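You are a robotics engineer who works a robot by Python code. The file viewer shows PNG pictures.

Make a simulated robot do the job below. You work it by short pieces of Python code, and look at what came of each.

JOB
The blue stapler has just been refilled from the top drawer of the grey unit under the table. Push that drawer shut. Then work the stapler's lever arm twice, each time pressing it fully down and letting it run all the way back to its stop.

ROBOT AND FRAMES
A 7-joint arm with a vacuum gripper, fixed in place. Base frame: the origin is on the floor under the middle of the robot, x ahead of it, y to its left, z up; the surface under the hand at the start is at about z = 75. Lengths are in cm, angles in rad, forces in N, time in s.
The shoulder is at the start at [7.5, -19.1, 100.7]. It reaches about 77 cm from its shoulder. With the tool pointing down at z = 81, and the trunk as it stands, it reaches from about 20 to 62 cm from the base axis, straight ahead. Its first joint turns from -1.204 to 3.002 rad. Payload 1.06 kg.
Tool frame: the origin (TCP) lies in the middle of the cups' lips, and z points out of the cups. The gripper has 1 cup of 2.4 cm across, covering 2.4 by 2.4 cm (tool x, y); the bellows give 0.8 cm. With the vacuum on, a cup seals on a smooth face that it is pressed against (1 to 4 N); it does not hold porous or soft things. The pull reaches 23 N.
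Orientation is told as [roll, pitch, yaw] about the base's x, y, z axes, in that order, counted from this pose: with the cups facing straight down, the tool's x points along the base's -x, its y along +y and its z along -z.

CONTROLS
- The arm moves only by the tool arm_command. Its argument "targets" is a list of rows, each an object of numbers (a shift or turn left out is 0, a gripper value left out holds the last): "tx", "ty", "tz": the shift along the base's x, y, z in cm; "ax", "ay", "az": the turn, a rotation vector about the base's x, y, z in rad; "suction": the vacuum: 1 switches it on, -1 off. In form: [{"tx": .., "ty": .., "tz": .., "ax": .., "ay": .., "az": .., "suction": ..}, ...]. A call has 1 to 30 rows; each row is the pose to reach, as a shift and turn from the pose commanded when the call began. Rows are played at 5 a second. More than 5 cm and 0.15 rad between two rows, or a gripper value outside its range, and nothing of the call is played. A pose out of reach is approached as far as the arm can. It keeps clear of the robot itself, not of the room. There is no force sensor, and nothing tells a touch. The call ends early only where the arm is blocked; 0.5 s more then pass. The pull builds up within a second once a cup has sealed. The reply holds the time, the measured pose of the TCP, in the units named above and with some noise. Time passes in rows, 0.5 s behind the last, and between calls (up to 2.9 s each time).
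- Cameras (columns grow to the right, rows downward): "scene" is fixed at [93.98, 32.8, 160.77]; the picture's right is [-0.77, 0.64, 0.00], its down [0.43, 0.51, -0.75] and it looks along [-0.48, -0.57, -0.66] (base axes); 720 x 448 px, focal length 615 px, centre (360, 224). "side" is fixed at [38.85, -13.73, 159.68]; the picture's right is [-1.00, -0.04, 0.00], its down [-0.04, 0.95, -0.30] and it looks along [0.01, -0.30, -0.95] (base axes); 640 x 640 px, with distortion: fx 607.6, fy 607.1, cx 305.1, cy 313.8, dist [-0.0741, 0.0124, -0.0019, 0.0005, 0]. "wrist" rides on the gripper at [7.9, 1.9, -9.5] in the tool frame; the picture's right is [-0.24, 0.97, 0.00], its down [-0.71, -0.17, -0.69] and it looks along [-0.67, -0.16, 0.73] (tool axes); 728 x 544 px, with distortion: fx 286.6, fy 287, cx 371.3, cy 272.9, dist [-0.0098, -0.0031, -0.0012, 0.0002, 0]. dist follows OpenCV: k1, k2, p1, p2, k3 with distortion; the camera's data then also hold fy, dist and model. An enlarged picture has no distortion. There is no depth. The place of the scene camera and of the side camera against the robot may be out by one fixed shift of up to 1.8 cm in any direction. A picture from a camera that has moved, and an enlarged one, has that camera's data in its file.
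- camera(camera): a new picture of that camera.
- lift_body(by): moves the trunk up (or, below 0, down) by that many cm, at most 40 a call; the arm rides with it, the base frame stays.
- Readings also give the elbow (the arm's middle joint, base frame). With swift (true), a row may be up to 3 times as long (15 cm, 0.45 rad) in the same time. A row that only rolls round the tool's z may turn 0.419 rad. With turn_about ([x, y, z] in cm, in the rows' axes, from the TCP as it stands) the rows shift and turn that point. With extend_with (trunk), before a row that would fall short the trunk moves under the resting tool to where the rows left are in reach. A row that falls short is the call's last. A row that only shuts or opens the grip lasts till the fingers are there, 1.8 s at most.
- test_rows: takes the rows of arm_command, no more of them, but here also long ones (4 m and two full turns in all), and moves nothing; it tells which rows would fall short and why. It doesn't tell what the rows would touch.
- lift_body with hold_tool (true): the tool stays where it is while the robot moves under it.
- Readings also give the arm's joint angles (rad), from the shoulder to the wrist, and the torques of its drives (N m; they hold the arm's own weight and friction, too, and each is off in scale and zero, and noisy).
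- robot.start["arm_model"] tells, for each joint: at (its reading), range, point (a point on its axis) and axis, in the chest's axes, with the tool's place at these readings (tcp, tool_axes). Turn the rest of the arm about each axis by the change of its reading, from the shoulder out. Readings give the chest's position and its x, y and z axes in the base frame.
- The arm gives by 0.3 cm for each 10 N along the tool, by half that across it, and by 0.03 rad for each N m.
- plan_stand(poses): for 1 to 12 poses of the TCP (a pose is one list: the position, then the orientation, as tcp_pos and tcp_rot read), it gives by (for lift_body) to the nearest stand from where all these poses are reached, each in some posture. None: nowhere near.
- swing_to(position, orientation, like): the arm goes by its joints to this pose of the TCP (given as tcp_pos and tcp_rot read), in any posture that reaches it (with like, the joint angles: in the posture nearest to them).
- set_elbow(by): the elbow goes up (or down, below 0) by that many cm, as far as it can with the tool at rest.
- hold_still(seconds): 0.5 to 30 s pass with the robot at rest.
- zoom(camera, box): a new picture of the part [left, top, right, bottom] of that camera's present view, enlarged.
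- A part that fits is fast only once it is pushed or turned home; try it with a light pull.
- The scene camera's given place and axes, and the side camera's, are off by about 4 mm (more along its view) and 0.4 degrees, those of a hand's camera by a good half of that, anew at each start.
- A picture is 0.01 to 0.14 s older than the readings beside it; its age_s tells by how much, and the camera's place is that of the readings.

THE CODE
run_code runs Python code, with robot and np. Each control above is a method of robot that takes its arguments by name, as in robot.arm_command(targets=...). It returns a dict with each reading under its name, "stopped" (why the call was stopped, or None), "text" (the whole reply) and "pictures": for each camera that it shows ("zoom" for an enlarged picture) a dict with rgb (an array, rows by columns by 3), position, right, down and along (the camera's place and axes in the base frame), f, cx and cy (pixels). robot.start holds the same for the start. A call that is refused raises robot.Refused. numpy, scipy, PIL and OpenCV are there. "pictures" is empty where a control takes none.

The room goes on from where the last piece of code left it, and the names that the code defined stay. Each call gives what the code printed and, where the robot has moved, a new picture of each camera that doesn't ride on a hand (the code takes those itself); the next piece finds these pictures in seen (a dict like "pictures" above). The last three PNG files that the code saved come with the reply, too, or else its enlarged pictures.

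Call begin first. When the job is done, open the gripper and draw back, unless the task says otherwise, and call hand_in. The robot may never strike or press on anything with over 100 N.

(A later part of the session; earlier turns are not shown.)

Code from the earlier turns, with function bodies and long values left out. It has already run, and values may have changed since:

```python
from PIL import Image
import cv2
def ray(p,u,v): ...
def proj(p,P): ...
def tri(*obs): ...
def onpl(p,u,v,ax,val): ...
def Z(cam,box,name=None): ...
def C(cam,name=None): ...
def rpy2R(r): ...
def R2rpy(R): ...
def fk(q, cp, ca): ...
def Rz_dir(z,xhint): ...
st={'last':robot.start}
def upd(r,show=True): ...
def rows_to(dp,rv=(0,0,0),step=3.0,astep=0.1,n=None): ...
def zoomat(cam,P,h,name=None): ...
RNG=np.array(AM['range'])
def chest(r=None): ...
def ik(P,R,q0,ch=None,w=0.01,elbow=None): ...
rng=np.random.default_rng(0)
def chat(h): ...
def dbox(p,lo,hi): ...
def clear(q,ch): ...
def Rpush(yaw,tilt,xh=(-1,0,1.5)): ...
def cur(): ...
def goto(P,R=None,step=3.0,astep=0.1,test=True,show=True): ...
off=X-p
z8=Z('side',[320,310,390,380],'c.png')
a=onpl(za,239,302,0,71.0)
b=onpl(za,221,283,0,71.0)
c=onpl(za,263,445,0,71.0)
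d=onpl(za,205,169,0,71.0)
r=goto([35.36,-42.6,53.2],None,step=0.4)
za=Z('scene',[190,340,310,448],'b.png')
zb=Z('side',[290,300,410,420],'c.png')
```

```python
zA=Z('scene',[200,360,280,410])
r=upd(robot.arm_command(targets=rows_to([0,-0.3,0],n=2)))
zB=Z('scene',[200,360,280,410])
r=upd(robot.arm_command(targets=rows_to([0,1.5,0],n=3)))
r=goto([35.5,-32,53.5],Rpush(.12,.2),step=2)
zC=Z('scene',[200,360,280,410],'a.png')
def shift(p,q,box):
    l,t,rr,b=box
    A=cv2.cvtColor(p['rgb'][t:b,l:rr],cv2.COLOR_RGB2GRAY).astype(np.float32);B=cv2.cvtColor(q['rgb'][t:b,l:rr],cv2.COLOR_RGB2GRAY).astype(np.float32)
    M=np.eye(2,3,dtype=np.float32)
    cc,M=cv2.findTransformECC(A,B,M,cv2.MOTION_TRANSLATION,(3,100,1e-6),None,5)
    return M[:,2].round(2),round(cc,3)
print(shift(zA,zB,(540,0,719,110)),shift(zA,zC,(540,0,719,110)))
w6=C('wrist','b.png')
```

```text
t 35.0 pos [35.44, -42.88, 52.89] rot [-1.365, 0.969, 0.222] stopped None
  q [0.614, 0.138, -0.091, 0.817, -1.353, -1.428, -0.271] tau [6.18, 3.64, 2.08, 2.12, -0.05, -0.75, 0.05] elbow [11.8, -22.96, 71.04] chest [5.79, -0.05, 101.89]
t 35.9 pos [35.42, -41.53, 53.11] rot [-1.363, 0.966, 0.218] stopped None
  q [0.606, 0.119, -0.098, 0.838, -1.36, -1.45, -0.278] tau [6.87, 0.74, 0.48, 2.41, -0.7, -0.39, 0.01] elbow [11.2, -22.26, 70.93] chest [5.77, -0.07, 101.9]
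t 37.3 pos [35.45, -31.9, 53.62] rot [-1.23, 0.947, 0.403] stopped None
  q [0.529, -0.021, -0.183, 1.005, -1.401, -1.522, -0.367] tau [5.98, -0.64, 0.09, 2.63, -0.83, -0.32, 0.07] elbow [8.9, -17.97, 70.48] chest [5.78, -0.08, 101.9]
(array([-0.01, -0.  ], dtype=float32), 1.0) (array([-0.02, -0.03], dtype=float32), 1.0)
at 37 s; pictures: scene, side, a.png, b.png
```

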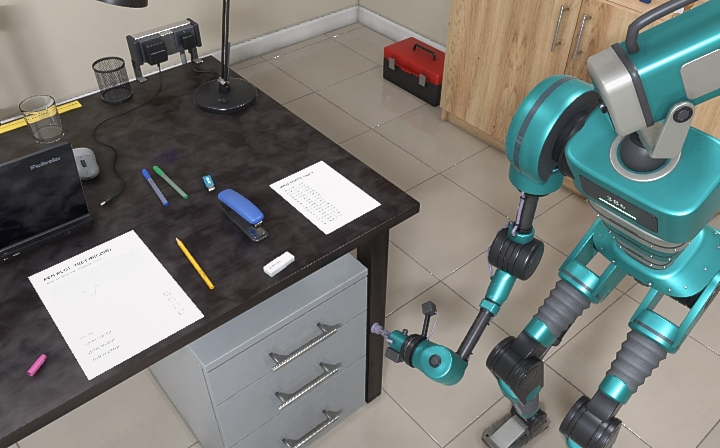

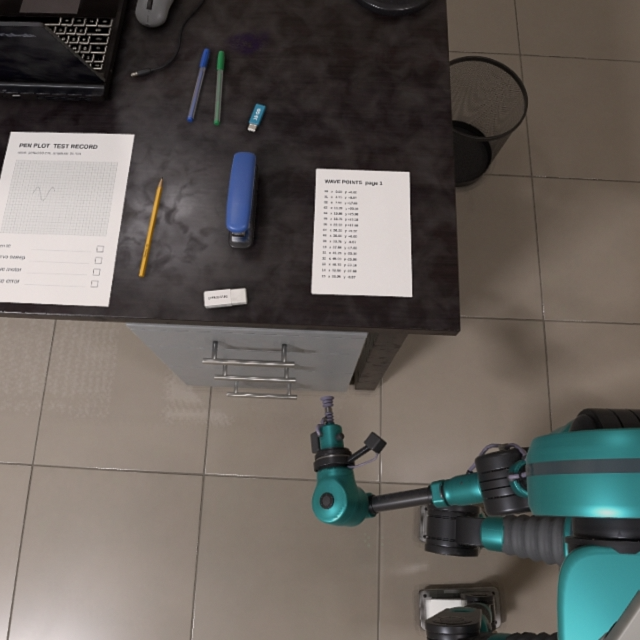

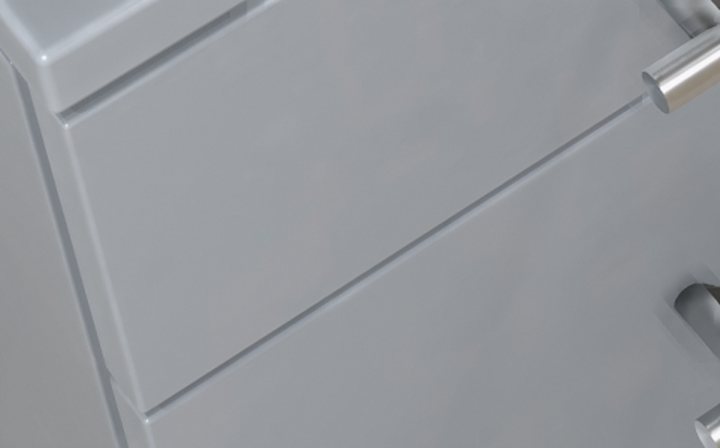

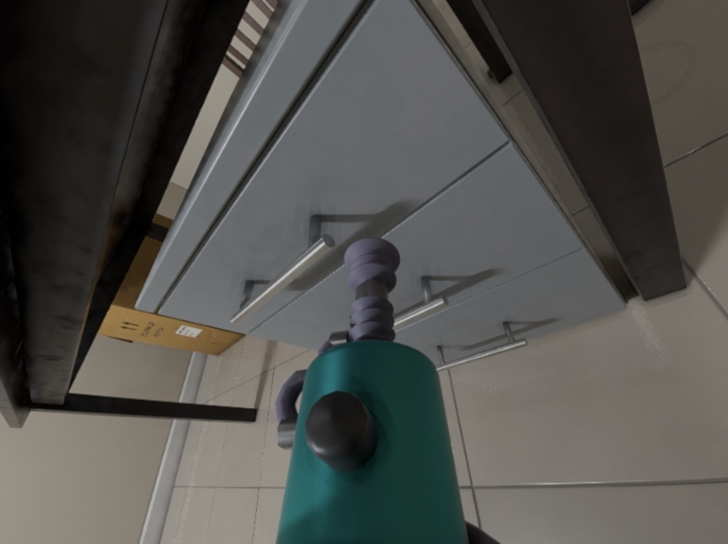

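```python
r=goto([36,-25,58],Rpush(.2,.25),step=2.5)
if r: r=goto([37,-24,68],Rpush(.25,.25),step=2.5)
if r: r=upd(robot.lift_body(by=15))
if r: r=goto([42,-25,94],Rpush(.3,.25))
if r: r=goto([50,-34,101],Rpush(.6,.35))
sA=Z('scene',[200,175,290,250],'a.png');sB=Z('side',[187,145,297,255],'b.png');w7=C('wrist','c.png')
```

```text
t 38.5 pos [36.09, -25.18, 57.81] rot [-1.147, 0.916, 0.547] stopped None
  q [0.45, -0.133, -0.241, 1.25, -1.473, -1.553, -0.548] tau [5.15, -2.06, -0.53, 2.94, -1.01, -0.27, 0.07] elbow [6.6, -14.53, 70.87] chest [5.67, 0.02, 101.85]
t 40.0 pos [36.83, -23.91, 67.95] rot [-1.152, 0.916, 0.589] stopped None
  q [0.41, -0.157, -0.291, 1.634, -1.517, -1.585, -0.902] tau [4.71, -2.1, -0.84, 3.25, -1.13, -0.05, 0.06] elbow [5.3, -13.43, 71.01] chest [5.67, 0.02, 101.84]
t 42.4 pos [36.91, -23.96, 82.98] rot [-1.15, 0.917, 0.592] stopped None
  q [0.258, -0.22, -0.202, 1.48, -1.55, -1.517, -0.883] tau [6.92, -3.0, -1.18, 3.54, -0.93, -0.06, -0.02] elbow [4.69, -11.92, 87.19] chest [1.62, -0.07, 117.04]
t 43.7 pos [42.08, -25.08, 94.13] rot [-1.149, 0.922, 0.644] stopped None
  q [0.473, -0.204, -0.22, 1.646, -1.47, -1.555, -1.269] tau [9.89, -2.59, -0.77, 3.44, -1.1, 0.12, 0.0] elbow [11.72, -12.42, 87.92] chest [1.6, -0.07, 117.09]
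t 45.2 pos [49.99, -33.93, 101.04] rot [-0.999, 0.892, 1.062] stopped None
  q [0.716, -0.063, -0.037, 1.749, -1.002, -1.34, -1.747] tau [11.83, -0.8, -0.31, 3.23, -0.93, 0.32, 0.08] elbow [18.1, -17.15, 89.93] chest [1.59, -0.06, 117.09]
at 45 s; pictures: scene, side, a.png, b.png, c.png
```

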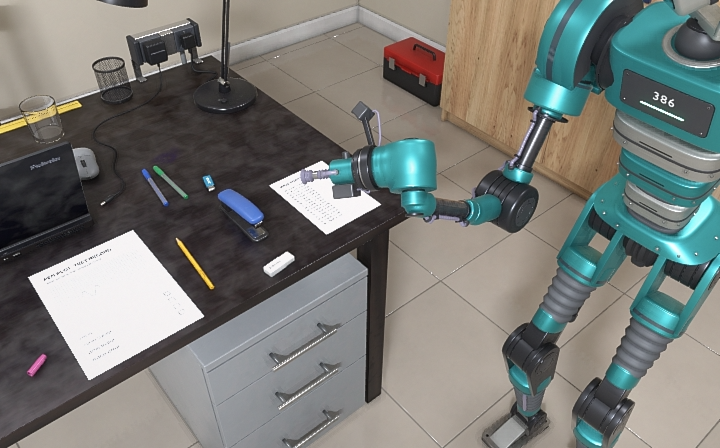

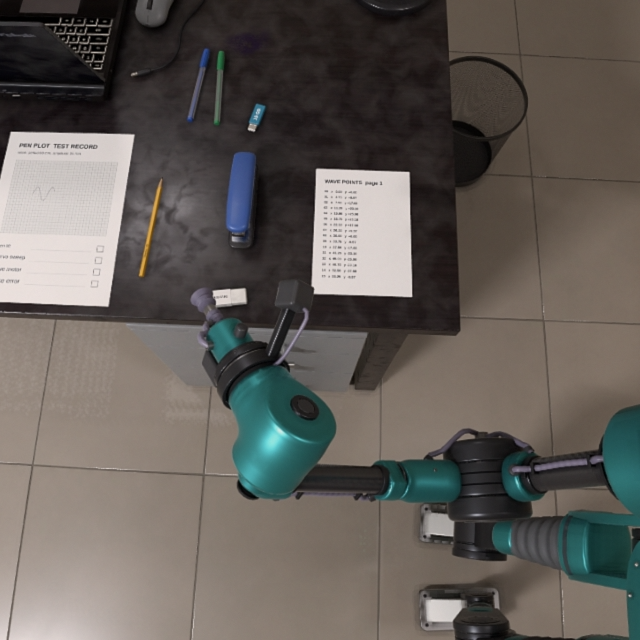

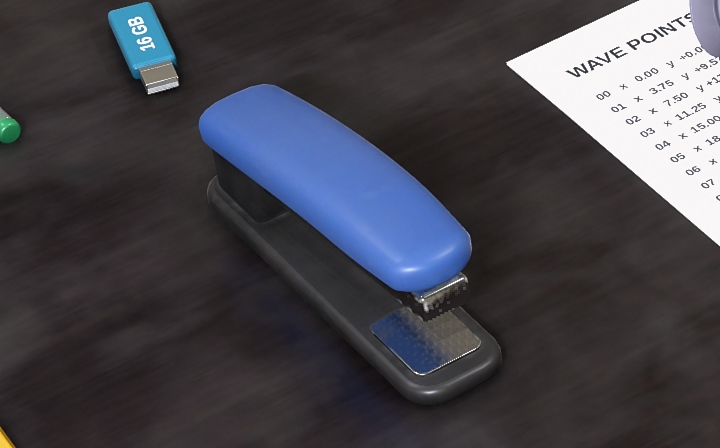

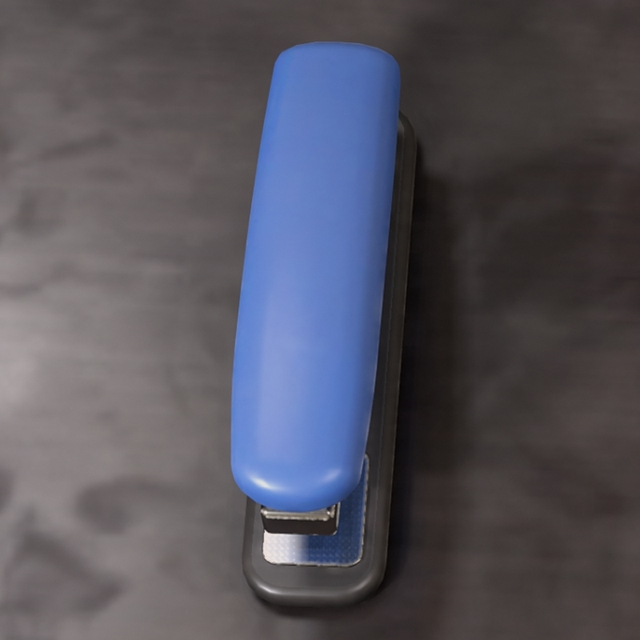

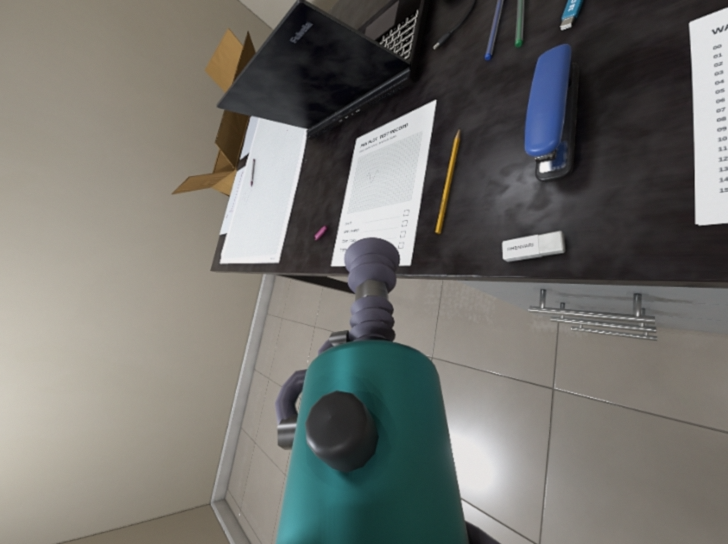

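```python
off=np.array([0.3,0.65,0.0])
print('anvil FL',tri((sA,418,377),(sB,264,563))[0]-off,'anvil FR',tri((sA,483,345),(sB,360,566))[0]-off)
print('mag nose top L',tri((sA,422,297),(sB,264,515))[0]-off,'R',tri((sA,466,276),(sB,334,518))[0]-off)
print('mag nose bot L',tri((sA,426,320),(sB,266,532))[0]-off,'R',tri((sA,467,300),(sB,334,535))[0]-off)
print('nose',tri((sA,444,277),(sB,296,495))[0]-off, 'rear',tri((sA,233,92),(sB,338,44))[0]-off)
Pn=np.array([48.8,-53,81.])
for h in (0,5,10,15):
  for xh in ([-1,0,0],):
    R=Rz_dir([0,0,-1],xh);out=[]
    for k in range(12):
        q,e=ik(Pn,R,rng.uniform(RNG[:,0],RNG[:,1]),chat(h))
        if e<0.1: out.append((fk(q,*chat(h))[0][3].round(0),q.round(2)))
    print('h',h)
    for el,q in sorted(out,key=lambda a:-a[0][2]): print('  ',el,q)
print(robot.plan_stand(poses=[[48.8,-53,z,0,0,0] for z in (90,82,77)])['text'])
```

```text
anvil FL [ 51.23 -51.55  75.79] anvil FR [ 48.68 -51.5   75.83]
mag nose top L [ 50.79 -51.27  79.36] R [ 49.04 -51.29  79.29]
mag nose bot L [ 50.82 -51.21  78.41] R [ 49.13 -51.28  78.28]
nose [ 49.88 -51.58  79.62] rear [ 49.92 -64.94  79.26]
h 0
   [ 27. -39. 112.] [-0.37  2.47 -0.47  1.06  0.05  0.99  2.32]
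   [ 29. -37. 112.] [2.75 0.59 2.55 1.11 0.25 0.98 2.21]
   [ 25. -42. 111.] [-0.32  2.26  0.24  1.24  2.3  -1.07 -0.12]
   [ 22. -45. 108.] [-0.4   2.08  0.57  1.29  1.99 -1.22  0.01]
   [ 36. -27. 104.] [2.29 0.17 1.8  1.3  1.36 1.37 1.71]
   [ 21. -46. 103.] [-0.73  1.94  1.14  1.31  1.71 -1.42  0.08]
   [ 20. -46. 102.] [ 2.33  1.21 -1.88  1.31  1.67 -1.46  0.08]
   [ 33. -31.  90.] [ 1.68  0.35  0.63  0.93 -0.46 -1.99 -0.78]
h 5
   [ 30. -37. 114.] [2.49 0.57 2.55 1.06 0.41 0.93 2.14]
   [ 23. -44. 110.] [-0.67  2.12  0.63  1.2   2.02 -1.12 -0.02]
   [ 21. -46. 105.] [ 2.07  1.16 -1.81  1.23  1.65 -1.35  0.06]
   [ 35. -27.  98.] [1.78 0.18 1.43 1.22 1.9  1.65 1.77]
   [ 22. -44.  98.] [ 1.48  1.02 -0.58  0.75 -2.12  1.66  2.69]
   [ 32. -31.  94.] [ 1.55  0.34  0.67  0.85 -0.45 -1.85 -0.75]
   [ 32. -31.  94.] [ 1.53  0.35  0.63  0.86 -0.4  -1.87 -0.74]
h 10
   [ 31. -36. 114.] [2.22 0.55 2.55 0.97 0.59 0.92 2.09]
   [ 31. -36. 114.] [2.21 0.53 2.51 0.98 0.64 0.93 2.07]
   [ 31. -36. 114.] [2.22 0.55 2.55 0.97 0.59 0.92 2.09]
   [ 24. -43. 109.] [ 1.98  0.98 -2.35  0.61 -0.89  1.16  2.62]
   [ 26. -35.  95.] [1.26 0.5  0.75 0.89 2.84 1.81 2.23]
h 15
   [ 28. -36. 111.] [1.72 0.53 2.36 0.56 1.   1.1  2.14]
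   [ 25. -39. 110.] [ 1.6   0.81 -1.8   0.63  1.82 -1.17 -0.21]
   [ 26. -39. 110.] [ 1.62  0.8  -1.86  0.62  1.87 -1.15 -0.22]
   [ 24. -39. 107.] [ 1.39  0.8  -1.19  0.63  1.36 -1.32 -0.21]
   [ 27. -35. 106.] [ 1.34  0.6  -0.42  0.38  0.67 -1.43 -0.41]
   [ 25. -37. 105.] [ 1.3   0.68 -0.65  0.52  0.9  -1.43 -0.32]
by: -20.0
at 45 s; pictures: scene, side
```

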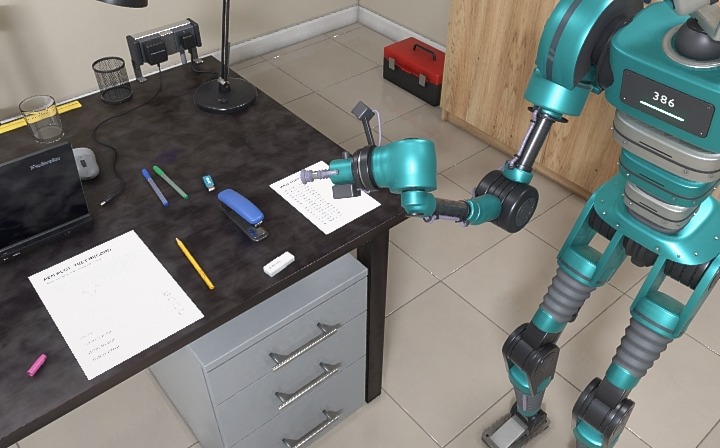

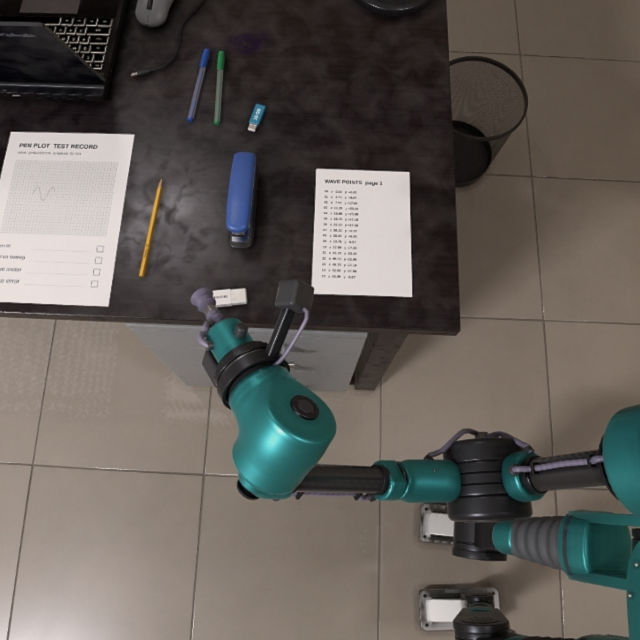

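```python
r=upd(robot.set_elbow(by=22))
Rd=Rz_dir([0,0,-1],[-1,0,0])
r=goto([45,-42,95],Rd,step=2.5,astep=0.09)
```

```text
t 47.7 pos [49.96, -33.94, 101.04] rot [-1.004, 0.892, 1.06] stopped None
  q [1.644, 0.951, -1.778, 1.995, 0.211, -1.911, -0.496] tau [12.37, 0.71, 5.05, 0.49, -0.91, -0.18, -0.01] elbow [22.62, -42.24, 111.12] chest [1.65, -0.02, 116.87]
t 52.5 pos [45.02, -42.01, 94.8] rot [0.002, 0.002, 0.002] stopped None
  q [1.358, 1.182, -1.019, 1.688, 1.396, -1.665, 0.445] tau [12.22, 2.73, 5.05, 0.41, -0.98, -0.04, 0.01] elbow [16.13, -46.02, 111.1] chest [1.5, -0.12, 117.1]
at 52 s; pictures: scene, side
```

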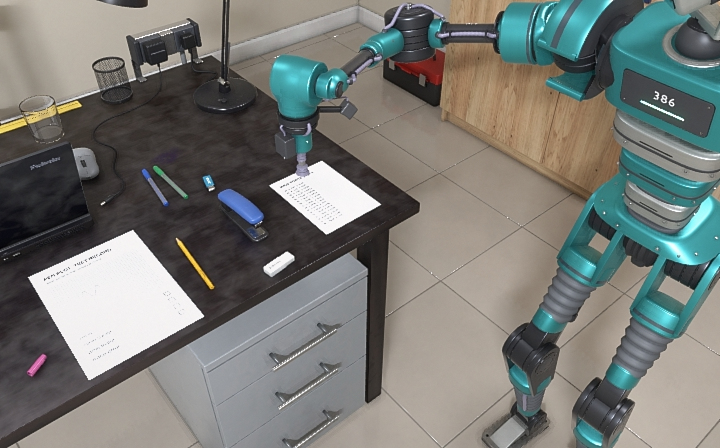

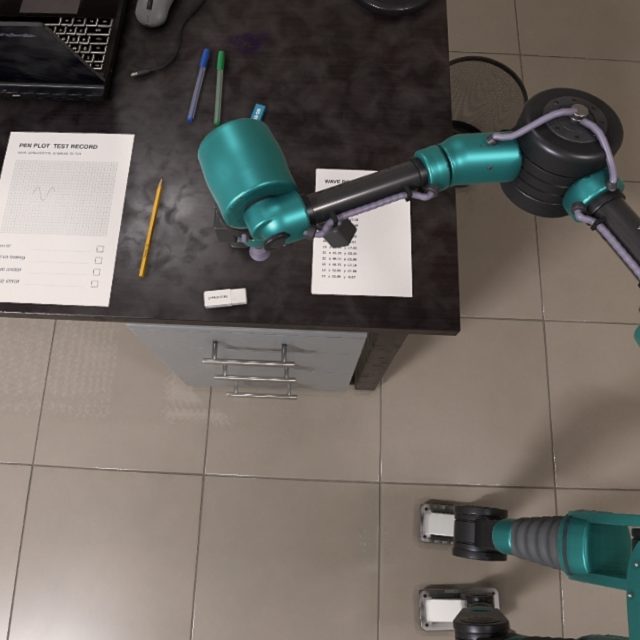

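```python
r=upd(robot.lift_body(by=-13,hold_tool=True))
r=goto([42,-52,88],Rd)
if r: r=goto([41.5,-55,80.5],Rd,step=2)
wA=C('wrist','a.png')
print(proj(wA,[49.9,-51.3,79.3]),proj(wA,[49.9,-65,79.3]))
```

```text
t 55.0 pos [44.99, -41.94, 94.97] rot [0.009, -0.003, 0.001] stopped None
  q [1.817, 1.246, -0.841, 1.806, 1.583, -2.012, 0.525] tau [10.32, 1.77, 4.63, 0.21, -0.87, 0.03, 0.02] elbow [18.84, -47.0, 100.98] chest [5.46, -0.1, 103.98]
t 56.4 pos [42.0, -52.05, 87.78] rot [-0.008, 0.002, 0.003] stopped None
  q [1.705, 1.45, -0.986, 1.667, 1.531, -1.744, 0.195] tau [8.84, 3.35, 5.13, 0.25, -1.0, -0.08, 0.08] elbow [13.26, -48.82, 101.53] chest [5.43, 0.01, 103.43]
t 57.6 pos [41.5, -54.99, 80.61] rot [-0.001, -0.003, -0.006] stopped None
  q [1.555, 1.457, -1.054, 1.564, 1.51, -1.517, 0.098] tau [8.45, 4.4, 5.14, -0.29, -1.02, 0.04, 0.0] elbow [12.85, -48.78, 100.34] chest [5.43, 0.02, 103.43]
[460.27554572 333.21678734] [265.89431234 359.60258242]
at 58 s; pictures: scene, side, a.png
```

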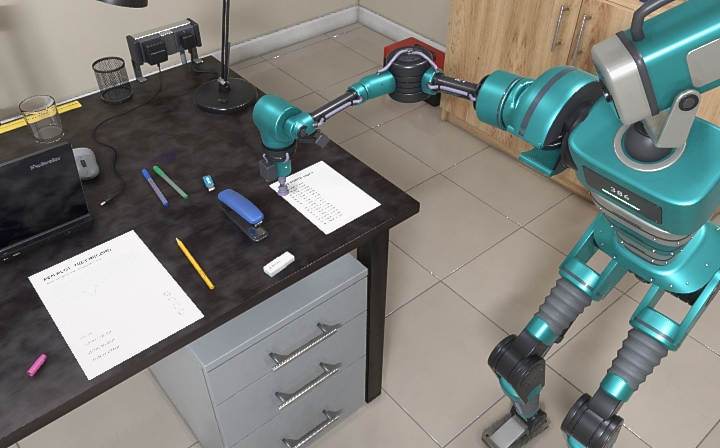

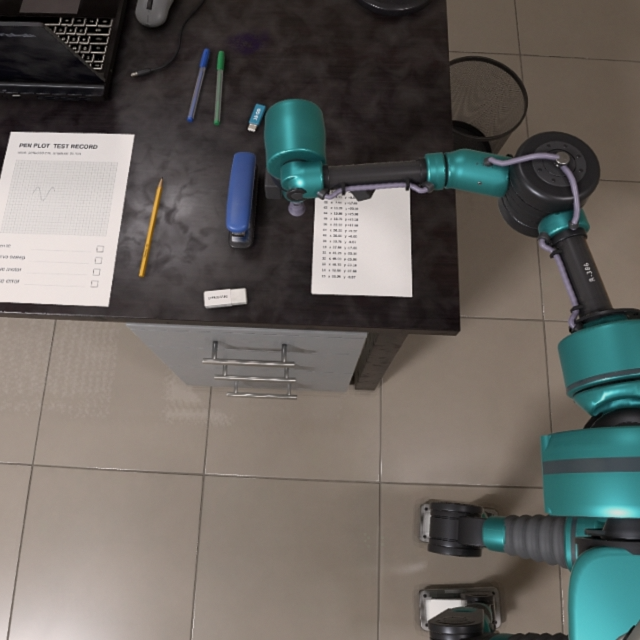

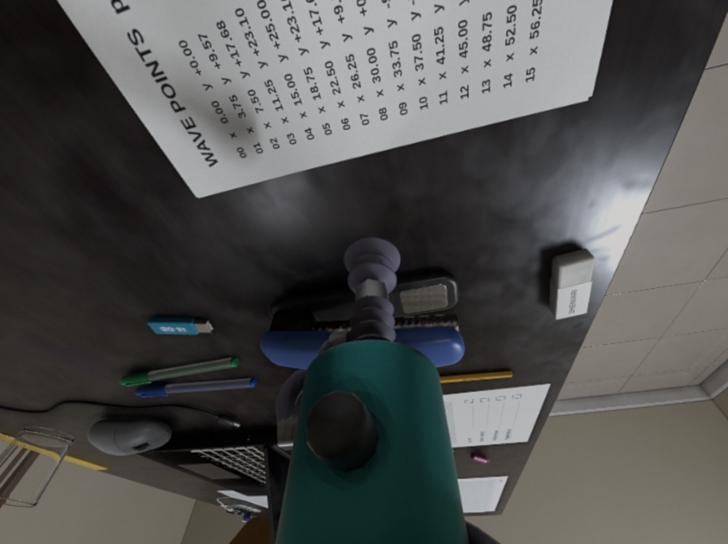

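```python
def rect(p,x0=49.95,y=(-68,-48),z=(73.5,84),s=45,grid=True):
    ys=np.arange(y[0],y[1],1/s);zs=np.arange(z[1],z[0],-1/s)
    Y,Zz=np.meshgrid(ys,zs);P=np.stack([np.full_like(Y,x0),Y,Zz],-1).reshape(-1,3)-p['position']
    c=np.stack([P@p['right'],P@p['down'],P@p['along']],-1)
    u=p['f']*c[:,0]/c[:,2]+p['cx'];v=p['f']*c[:,1]/c[:,2]+p['cy']
    im=cv2.remap(p['rgb'],u.reshape(Y.shape).astype(np.float32),v.reshape(Y.shape).astype(np.float32),cv2.INTER_CUBIC)
    im=(255*(im/255.)**0.65).astype(np.uint8)
    if grid:
        for yy in range(int(y[0]),int(y[1])+1):
            for zz in range(int(np.ceil(z[0])),int(z[1])+1):
                cv2.circle(im,(int((yy-y[0])*s),int((z[1]-zz)*s)),1,(255,255,0),-1)
            if yy%2==0: cv2.putText(im,str(yy),(int((yy-y[0])*s)-14,12),0,0.4,(255,255,0),1)
        for zz in range(int(np.ceil(z[0])),int(z[1])): cv2.putText(im,str(zz),(2,int((z[1]-zz)*s)+4),0,0.4,(255,255,0),1)
    return im
def wz(pts,name=None,m=20):
    w=C('wrist');uv=np.array([proj(w,P) for P in pts])
    l,t=np.maximum(uv.min(0)-m,0);rr,b=np.minimum(uv.max(0)+m,[728,544])
    return Z('wrist',[int(l),int(t),int(rr),int(b)],name)
SP=[[49.95,y,z] for y in (-66,-50) for z in (75,82)]
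r=goto([41,-46,79],Rd,step=2)
vA=wz(SP,'a.png');Image.fromarray(rect(vA)).save('b.png')
r=goto([41,-46,86],Rd,step=2)
vB=wz(SP);Image.fromarray(rect(vB)).save('c.png')
```

```text
t 59.0 pos [41.02, -45.94, 79.0] rot [0.0, 0.004, 0.003] stopped None
  q [1.485, 1.485, -1.063, 1.902, 1.48, -1.466, 0.405] tau [8.0, 4.6, 5.36, -0.14, -0.74, -0.06, 0.0] elbow [12.19, -49.07, 100.49] chest [5.44, 0.01, 103.42]
t 60.3 pos [41.03, -45.96, 85.89] rot [0.007, -0.002, 0.003] stopped None
  q [1.588, 1.494, -0.942, 1.915, 1.571, -1.663, 0.403] tau [7.99, 4.15, 5.3, 0.12, -0.74, -0.02, 0.05] elbow [12.03, -48.67, 101.51] chest [5.45, 0.01, 103.42]
at 60 s; pictures: scene, side, a.png, b.png, c.png
```

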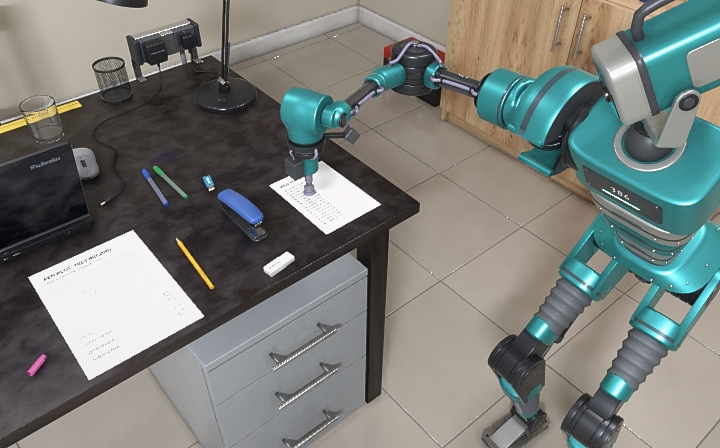

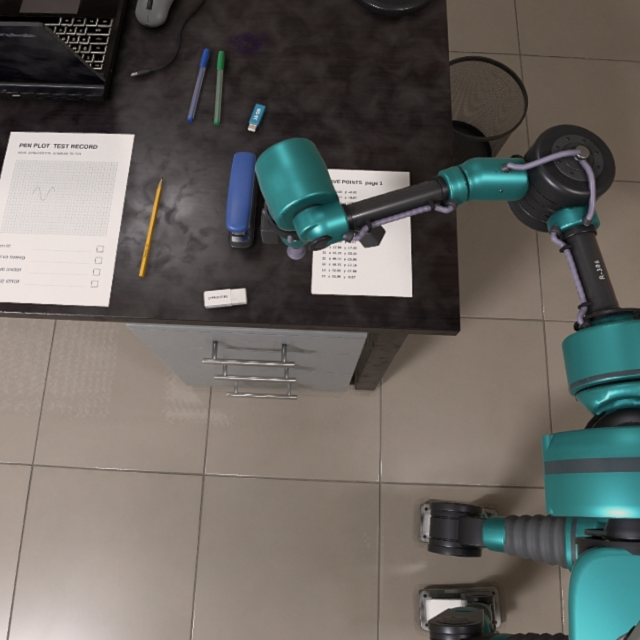

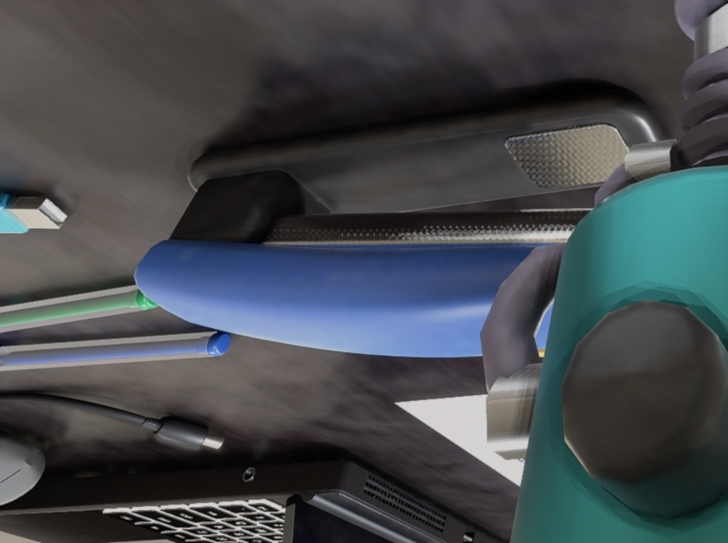

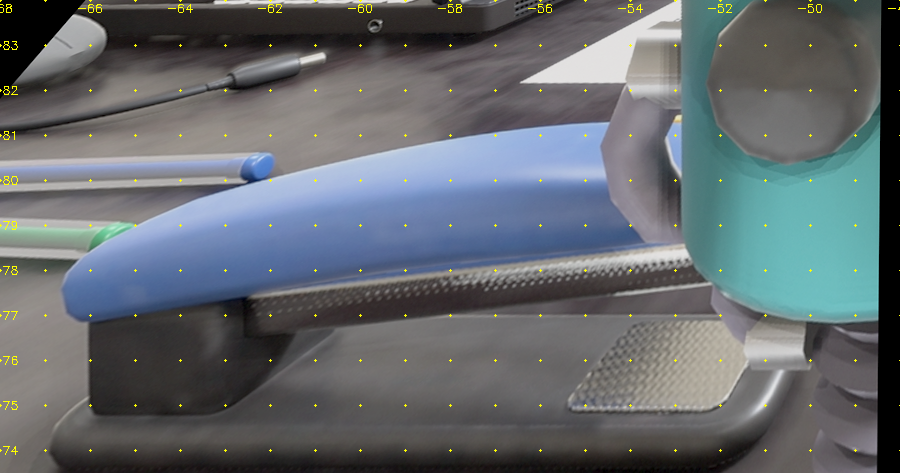

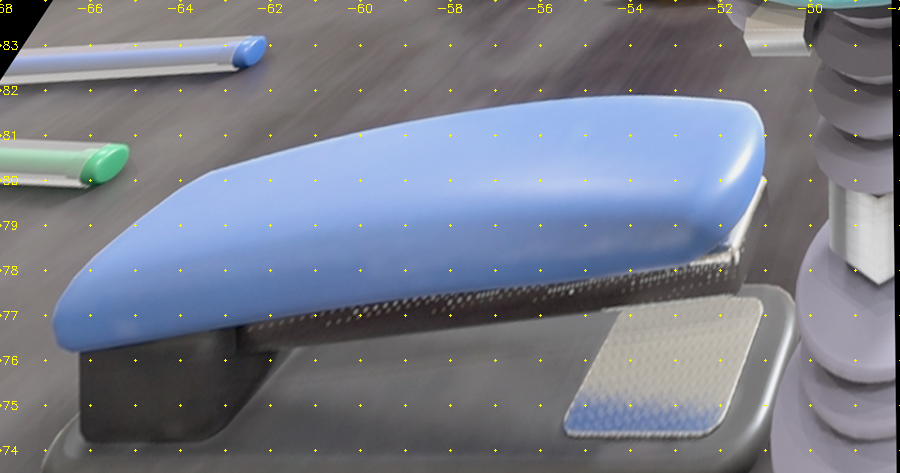

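```python
def rp(p,u,v,x0=49.95,s=45): 
    uv=proj(p,[x0,-68+u/s,84-v/s]); return (p,uv[0],uv[1])
a=tri(rp(vA,567,408),rp(vB,563,433));b=tri(rp(vA,637,321),rp(vB,626,305))
print('anvil rear near',a,'far',b,(a[0]+b[0])/2)
print('with w7 ',tri(rp(vB,715,434),(sA,480,346)), tri(rp(vB,762,297),(sA,418,377)))
r=goto([49.9,-53.7,86],Rd,step=2.5)
r=goto([49.9,-53.7,82],Rd,step=1.5)
vC=wz(SP,'a.png');sC=Z('scene',[200,165,300,250],'b.png');sD=Z('side',[187,145,297,255],'c.png')
```

```text
anvil rear near (array([ 48.79, -54.67,  75.86]), [0.04, 0.04]) far (array([ 51.1 , -54.63,  76.04]), [0.11, 0.11]) [ 49.945 -54.65   75.95 ]
with w7  (array([ 48.97, -51.59,  75.46]), [0.12, 0.12]) (array([ 51.51, -51.58,  75.57]), [0.18, 0.18])
t 61.8 pos [49.96, -53.94, 86.14] rot [0.0, -0.003, 0.0] stopped None
  q [1.794, 1.105, -0.99, 1.169, 1.321, -1.773, -0.007] tau [12.46, 2.41, 4.25, 1.04, -0.97, 0.04, 0.07] elbow [22.57, -45.08, 99.74] chest [5.56, 0.01, 104.01]
t 62.7 pos [49.74, -53.64, 81.96] rot [0.001, -0.002, -0.005] stopped None
  q [1.691, 1.112, -0.99, 1.185, 1.325, -1.676, 0.012] tau [12.71, 3.0, 4.38, 0.81, -0.86, -0.02, 0.02] elbow [21.93, -45.08, 97.89] chest [5.58, 0.01, 104.01]
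at 63 s; pictures: scene, side, a.png, b.png, c.png
```

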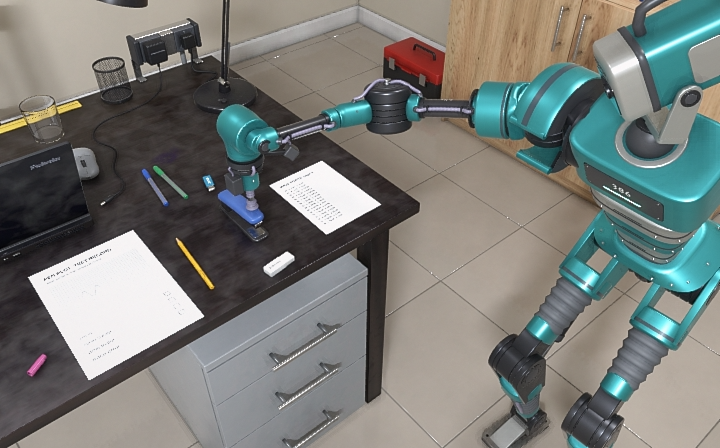

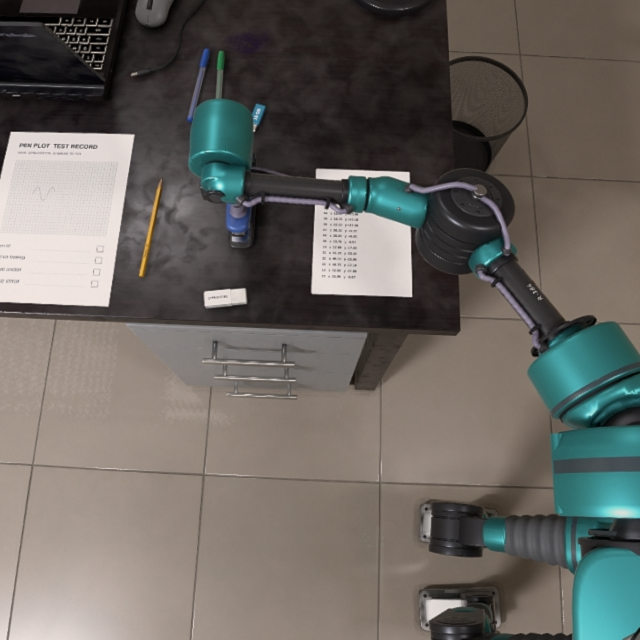

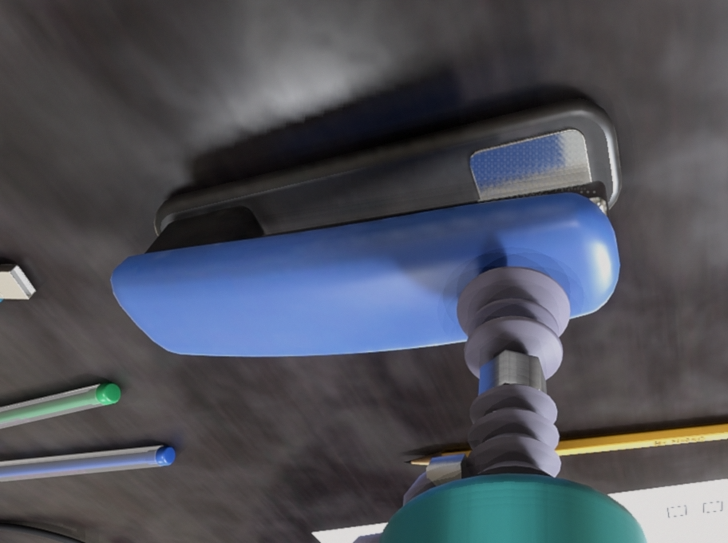

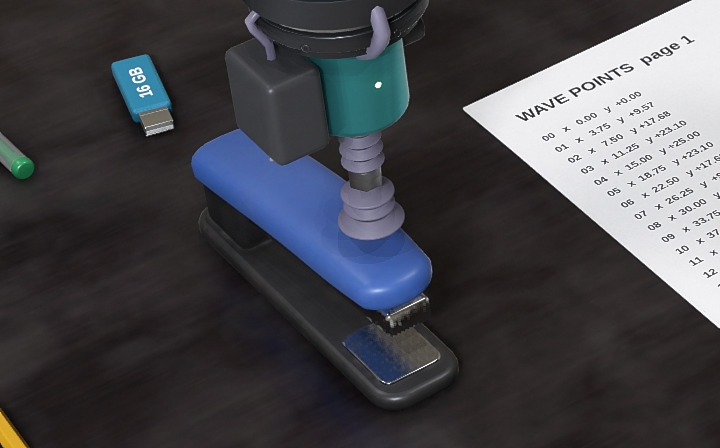

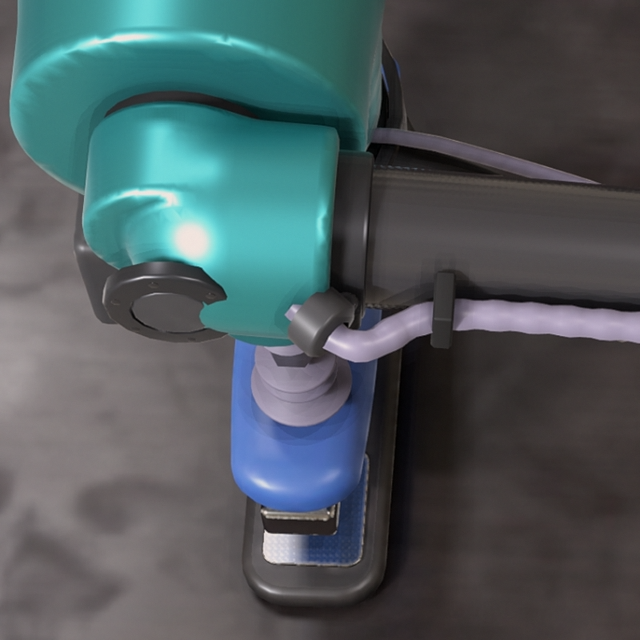

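```python
def jac(r):
    q=np.array(r['joint angles']);cp,ca=chest(r);t0=fk(q,cp,ca)[1]
    return np.array([(fk(q+1e-4*np.eye(7)[i],cp,ca)[1]-t0)/1e-4/100 for i in range(7)])
def force(r,tau0):
    J=jac(r);d=np.array(r['joint torques'])-tau0
    w=np.array([1,1,1,1,3,3,3.])
    F=np.linalg.lstsq(J*w[:,None],d*w,rcond=None)[0]
    return F.round(1), round(float((J[:,2]*w)@(d*w)/((J[:,2]*w)@(J[:,2]*w))),1)
NB=[230,205,280,250]
log=[]
def stepm(dp,rv=(0,0,0),n=1,tag=''):
    r=upd(robot.arm_command(targets=rows_to(dp,rv,n=n)),False)
    cmd[:]+=dp
    z=Z('scene',NB); s=Z('side',[212,200,268,256])
    log.append((cmd.copy(),r,z,s))
    print(tag,'cmd',cmd.round(2),'tcp',r['tcp_pos'],r['tcp_rot'],'F',force(r,tau0),r['stopped'])
    return r
def sheet(items,name,cols=3):
    ims=[]
    for c,r,z,s in items:
        a=cv2.resize(z['rgb'],(400,249),interpolation=cv2.INTER_AREA);b=cv2.resize(s['rgb'],(249,249),interpolation=cv2.INTER_AREA)
        im=np.hstack([a[:,70:330],b[:,30:220]]);im=(255*(im/255.)**0.75).astype(np.uint8).copy()
        cv2.putText(im,'%.2f'%c[2],(5,20),0,0.6,(255,255,0),2);ims.append(im)
    while len(ims)%cols: ims.append(np.zeros_like(ims[0]))
    Image.fromarray(np.vstack([np.hstack(ims[i:i+cols]) for i in range(0,len(ims),cols)])).save(name)
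cmd=np.array(st['last']['tcp_pos']);tau0=np.array(st['last']['joint torques'])
r=stepm([0.2,0.15,-0.6]);tau0=np.array(r['joint torques'])
stepm([0,0,-0.5])
stepm([0,0,-0.5],(-.02,0,0))
stepm([0,0.05,-0.5],(-.02,0,0))
stepm([0,0.1,-0.5],(-.02,0,0))
stepm([0,0.1,-0.5],(-.02,0,0))
sheet(log,'a.png');v=wz(SP,'b.png')
```

```text
cmd [ 49.94 -53.49  81.36] tcp [49.87, -53.36, 81.44] [-0.001, -0.002, -0.008] F (array([ 0.3, -0.2, -0.3]), -0.1) None
 cmd [ 49.94 -53.49  80.86] tcp [49.99, -53.51, 80.94] [-0.001, -0.003, -0.008] F (array([-0.5,  0.1,  0.2]), -0.0) None
 cmd [ 49.94 -53.49  80.36] tcp [49.95, -53.39, 80.38] [-0.021, 0.001, -0.007] F (array([-0.1, -0.9, -2. ]), -1.5) None
 cmd [ 49.94 -53.44  79.86] tcp [49.86, -53.23, 79.99] [-0.04, 0.007, -0.007] F (array([-0.5, -1.6, -2. ]), -1.3) None
 cmd [ 49.94 -53.34  79.36] tcp [50.02, -53.23, 79.55] [-0.063, 0.002, -0.005] F (array([-0.4, -1.9, -3.4]), -2.5) None
 cmd [ 49.94 -53.24  78.86] tcp [49.91, -53.18, 78.95] [-0.085, 0.001, -0.007] F (array([-1.1, -0.2, -3.6]), -3.9) None
at 66 s; pictures: scene, side, a.png, b.png
```

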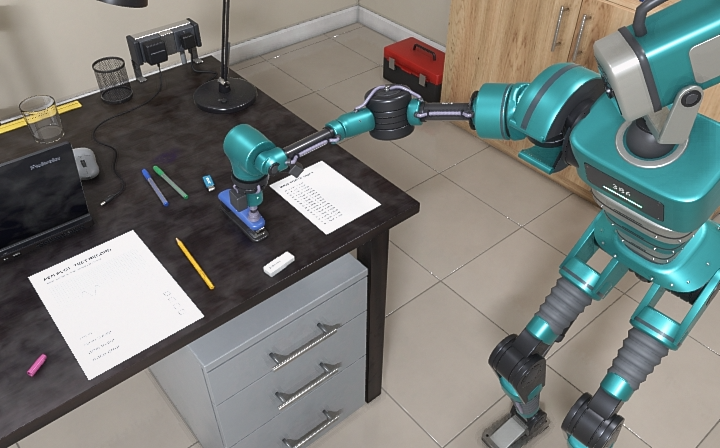

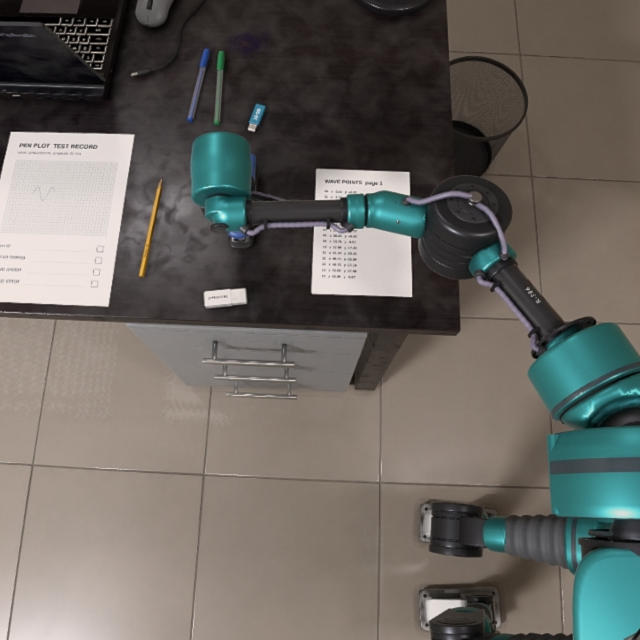

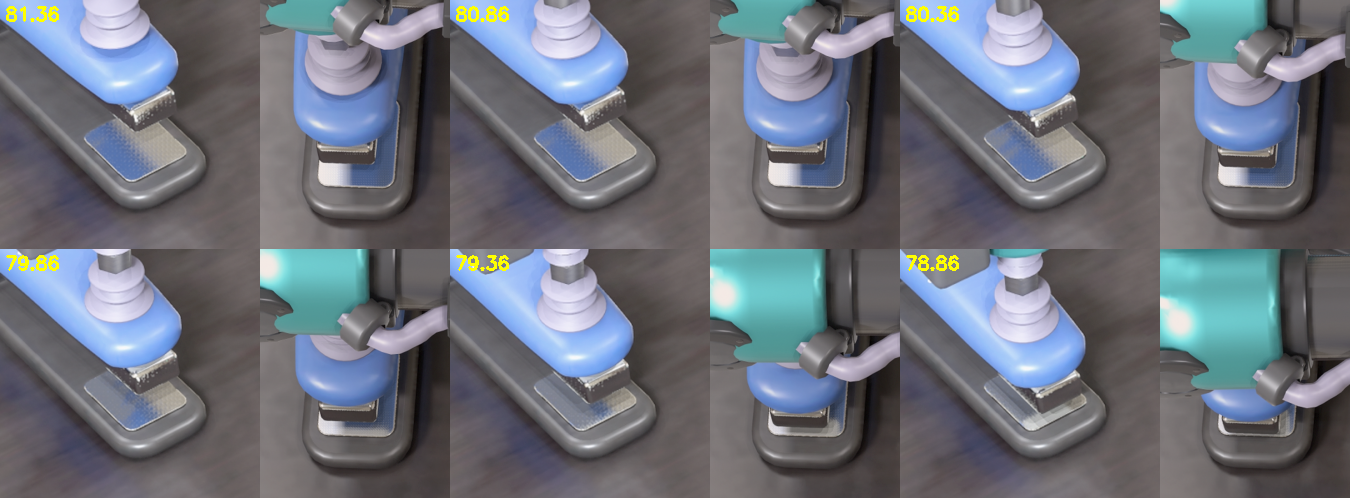

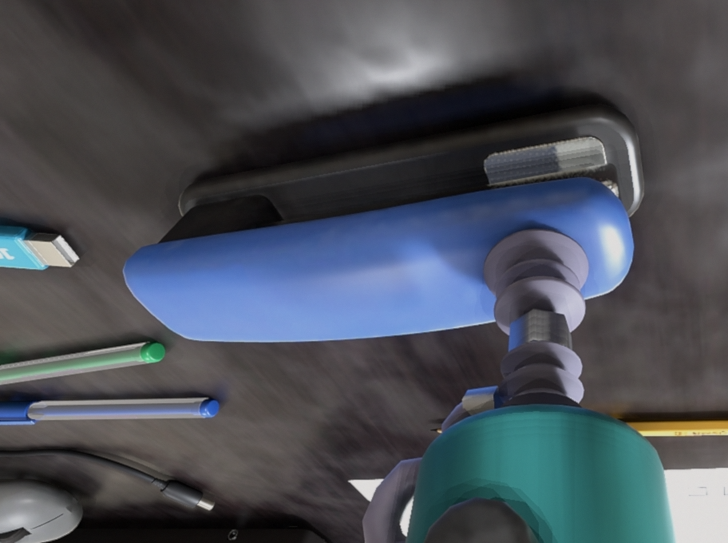

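```python
def nose(z):
    # lower edge of the blue cap at the nose, in the scene enlargement
    im=cv2.GaussianBlur(z['rgb'].astype(np.float32),(0,0),1.5)
    m=((im[...,2]-im[...,0]>55)&(im[...,2]>125)).astype(np.uint8)
    n,lab,stt,_=cv2.connectedComponentsWithStats(m);k=1+np.argmax(stt[1:,4]);m=lab==k
    cols=range(330,400)
    return round(float(np.mean([np.nonzero(m[:,c])[0].max() for c in cols if m[:,c].any()])),1)
print([nose(l[2]) for l in log])
for i in range(6):
    r=stepm([0,0.05 if i<3 else 0,-0.3],(-.01 if i<3 else 0,0,0)); print('   nose',nose(log[-1][2]))
    if force(r,tau0)[1]<-17 or r['stopped']: break
sheet(log[6:],'a.png');v=wz(SP,'b.png');Image.fromarray(log[-1][2]['rgb']).save('c.png')
```

```text
[185.5, 185.5, 195.9, 210.2, 227.8, 247.1]
 cmd [ 49.94 -53.19  78.56] tcp [49.97, -53.05, 78.83] [-0.093, 0.006, -0.006] F (array([-0.5, -0.8, -4.3]), -4.0) None
   nose 257.6
 cmd [ 49.94 -53.14  78.26] tcp [49.82, -53.06, 78.47] [-0.099, -0.004, -0.007] F (array([-1. , -1.1, -5.2]), -4.9) None
   nose 262.0
 cmd [ 49.94 -53.09  77.96] tcp [49.95, -53.14, 78.38] [-0.108, -0.002, -0.007] F (array([-0.7,  1.7, -7.6]), -8.8) None
   nose 262.0
 cmd [ 49.94 -53.09  77.66] tcp [49.98, -53.14, 78.35] [-0.11, -0.004, -0.007] F (array([ -0.3,   1.3, -14.9]), -15.7) None
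   nose 262.1
 cmd [ 49.94 -53.09  77.36] tcp [49.83, -53.04, 78.3] [-0.109, -0.006, -0.009] F (array([ -2.8,   4.5, -19.3]), -22.8) None
   nose 262.5
at 69 s; pictures: scene, side, a.png, b.png, c.png
```

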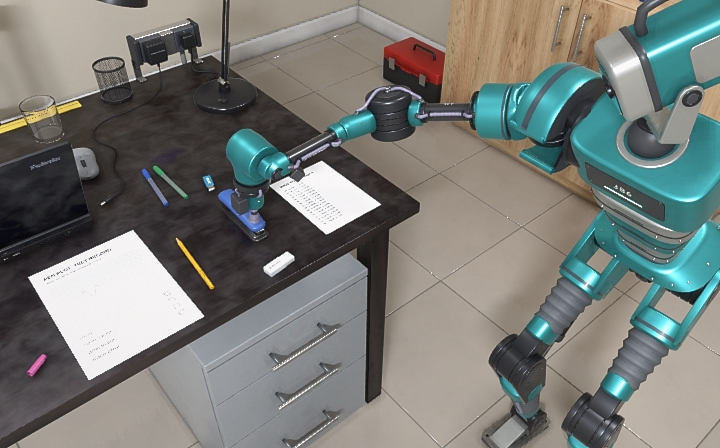

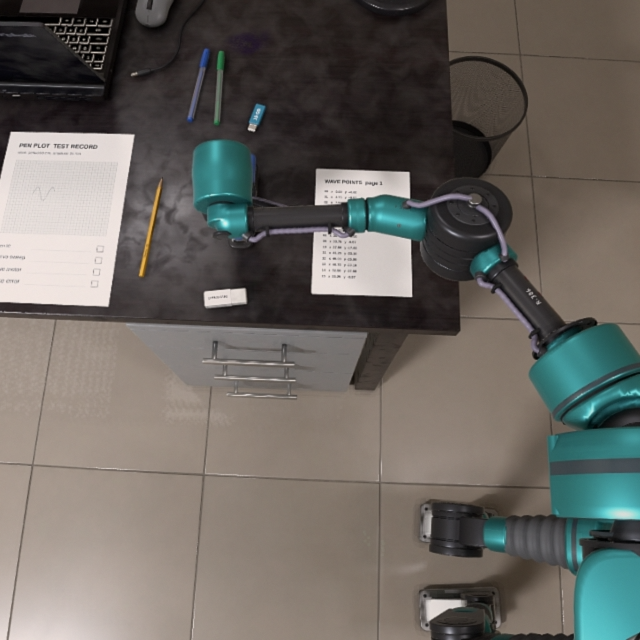

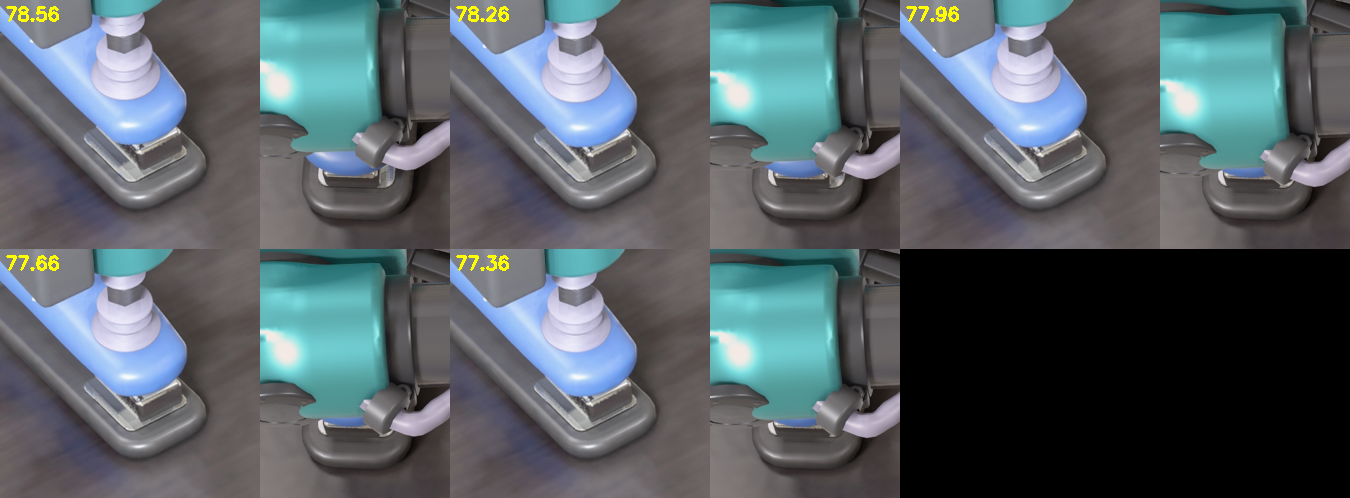

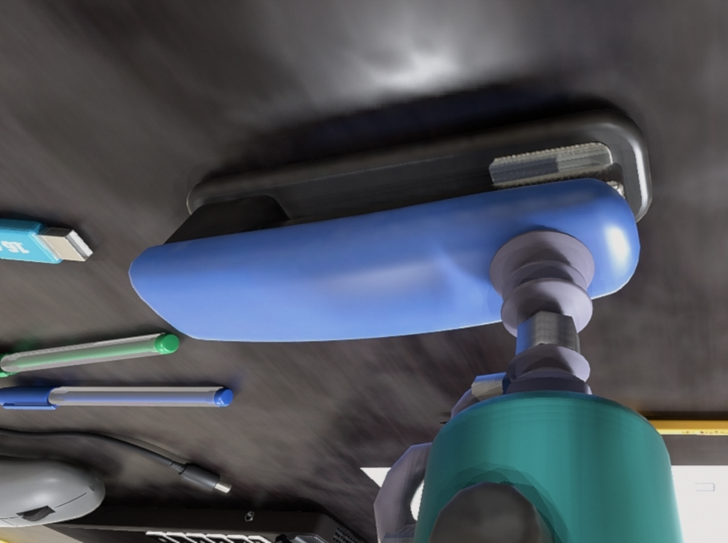

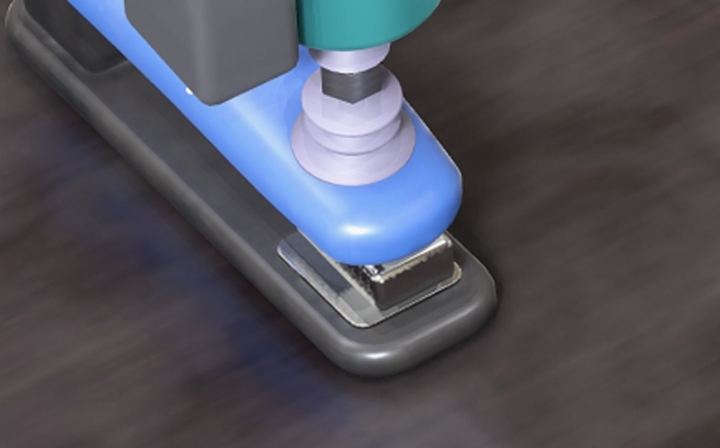

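```python
z=log[-1][2]
print('mag bottom',onpl(z,380,311,0,50.82+off[0])-off,onpl(z,454,277,0,49.1+off[0])-off,'anvil',onpl(z,360,329,0,51.3+off[0])-off)
zd1=Z('scene',[245,222,273,242],'a.png')
down1=cmd.copy()
r=stepm([0,0,0.9],(0.01,0,0),n=2);print(nose(log[-1][2]))
r=stepm([0,-0.4,2.6],(0.1,0,0),n=6);print(nose(log[-1][2]))
r=stepm([0,0,1.5],n=2);print(nose(log[-1][2]))
r=upd(robot.hold_still(seconds=1.0),False)
zu=Z('scene',NB,'b.png');print('rest',nose(zu),'before',nose(log[0][2]))
print('base shift px',shift(log[0][2],zu,(300,300,520,400)))
sE=Z('side',[187,145,297,255],'c.png')
```

```text
mag bottom [ 50.82 -51.63  76.12] [ 49.1  -51.52  76.13] anvil [ 51.3  -51.69  75.87]
 cmd [ 49.94 -53.09  78.26] tcp [49.9, -52.97, 78.32] [-0.108, 0.002, -0.008] F (array([-0.9,  1.1, -4.7]), -5.6) None
262.2
 cmd [ 49.94 -53.49  80.86] tcp [49.99, -53.37, 80.73] [0.003, 0.003, -0.003] F (array([-0.1, -0.3, -0.1]), -0.0) None
185.6
 cmd [ 49.94 -53.49  82.36] tcp [49.89, -53.34, 82.35] [0.001, 0.003, -0.003] F (array([-0.4,  0.5,  1.2]), 0.8) None
185.5
rest 185.6 before 185.5
base shift px (array([-0.26,  0.16], dtype=float32), 0.997)
at 73 s; pictures: scene, side, a.png, b.png, c.png
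```

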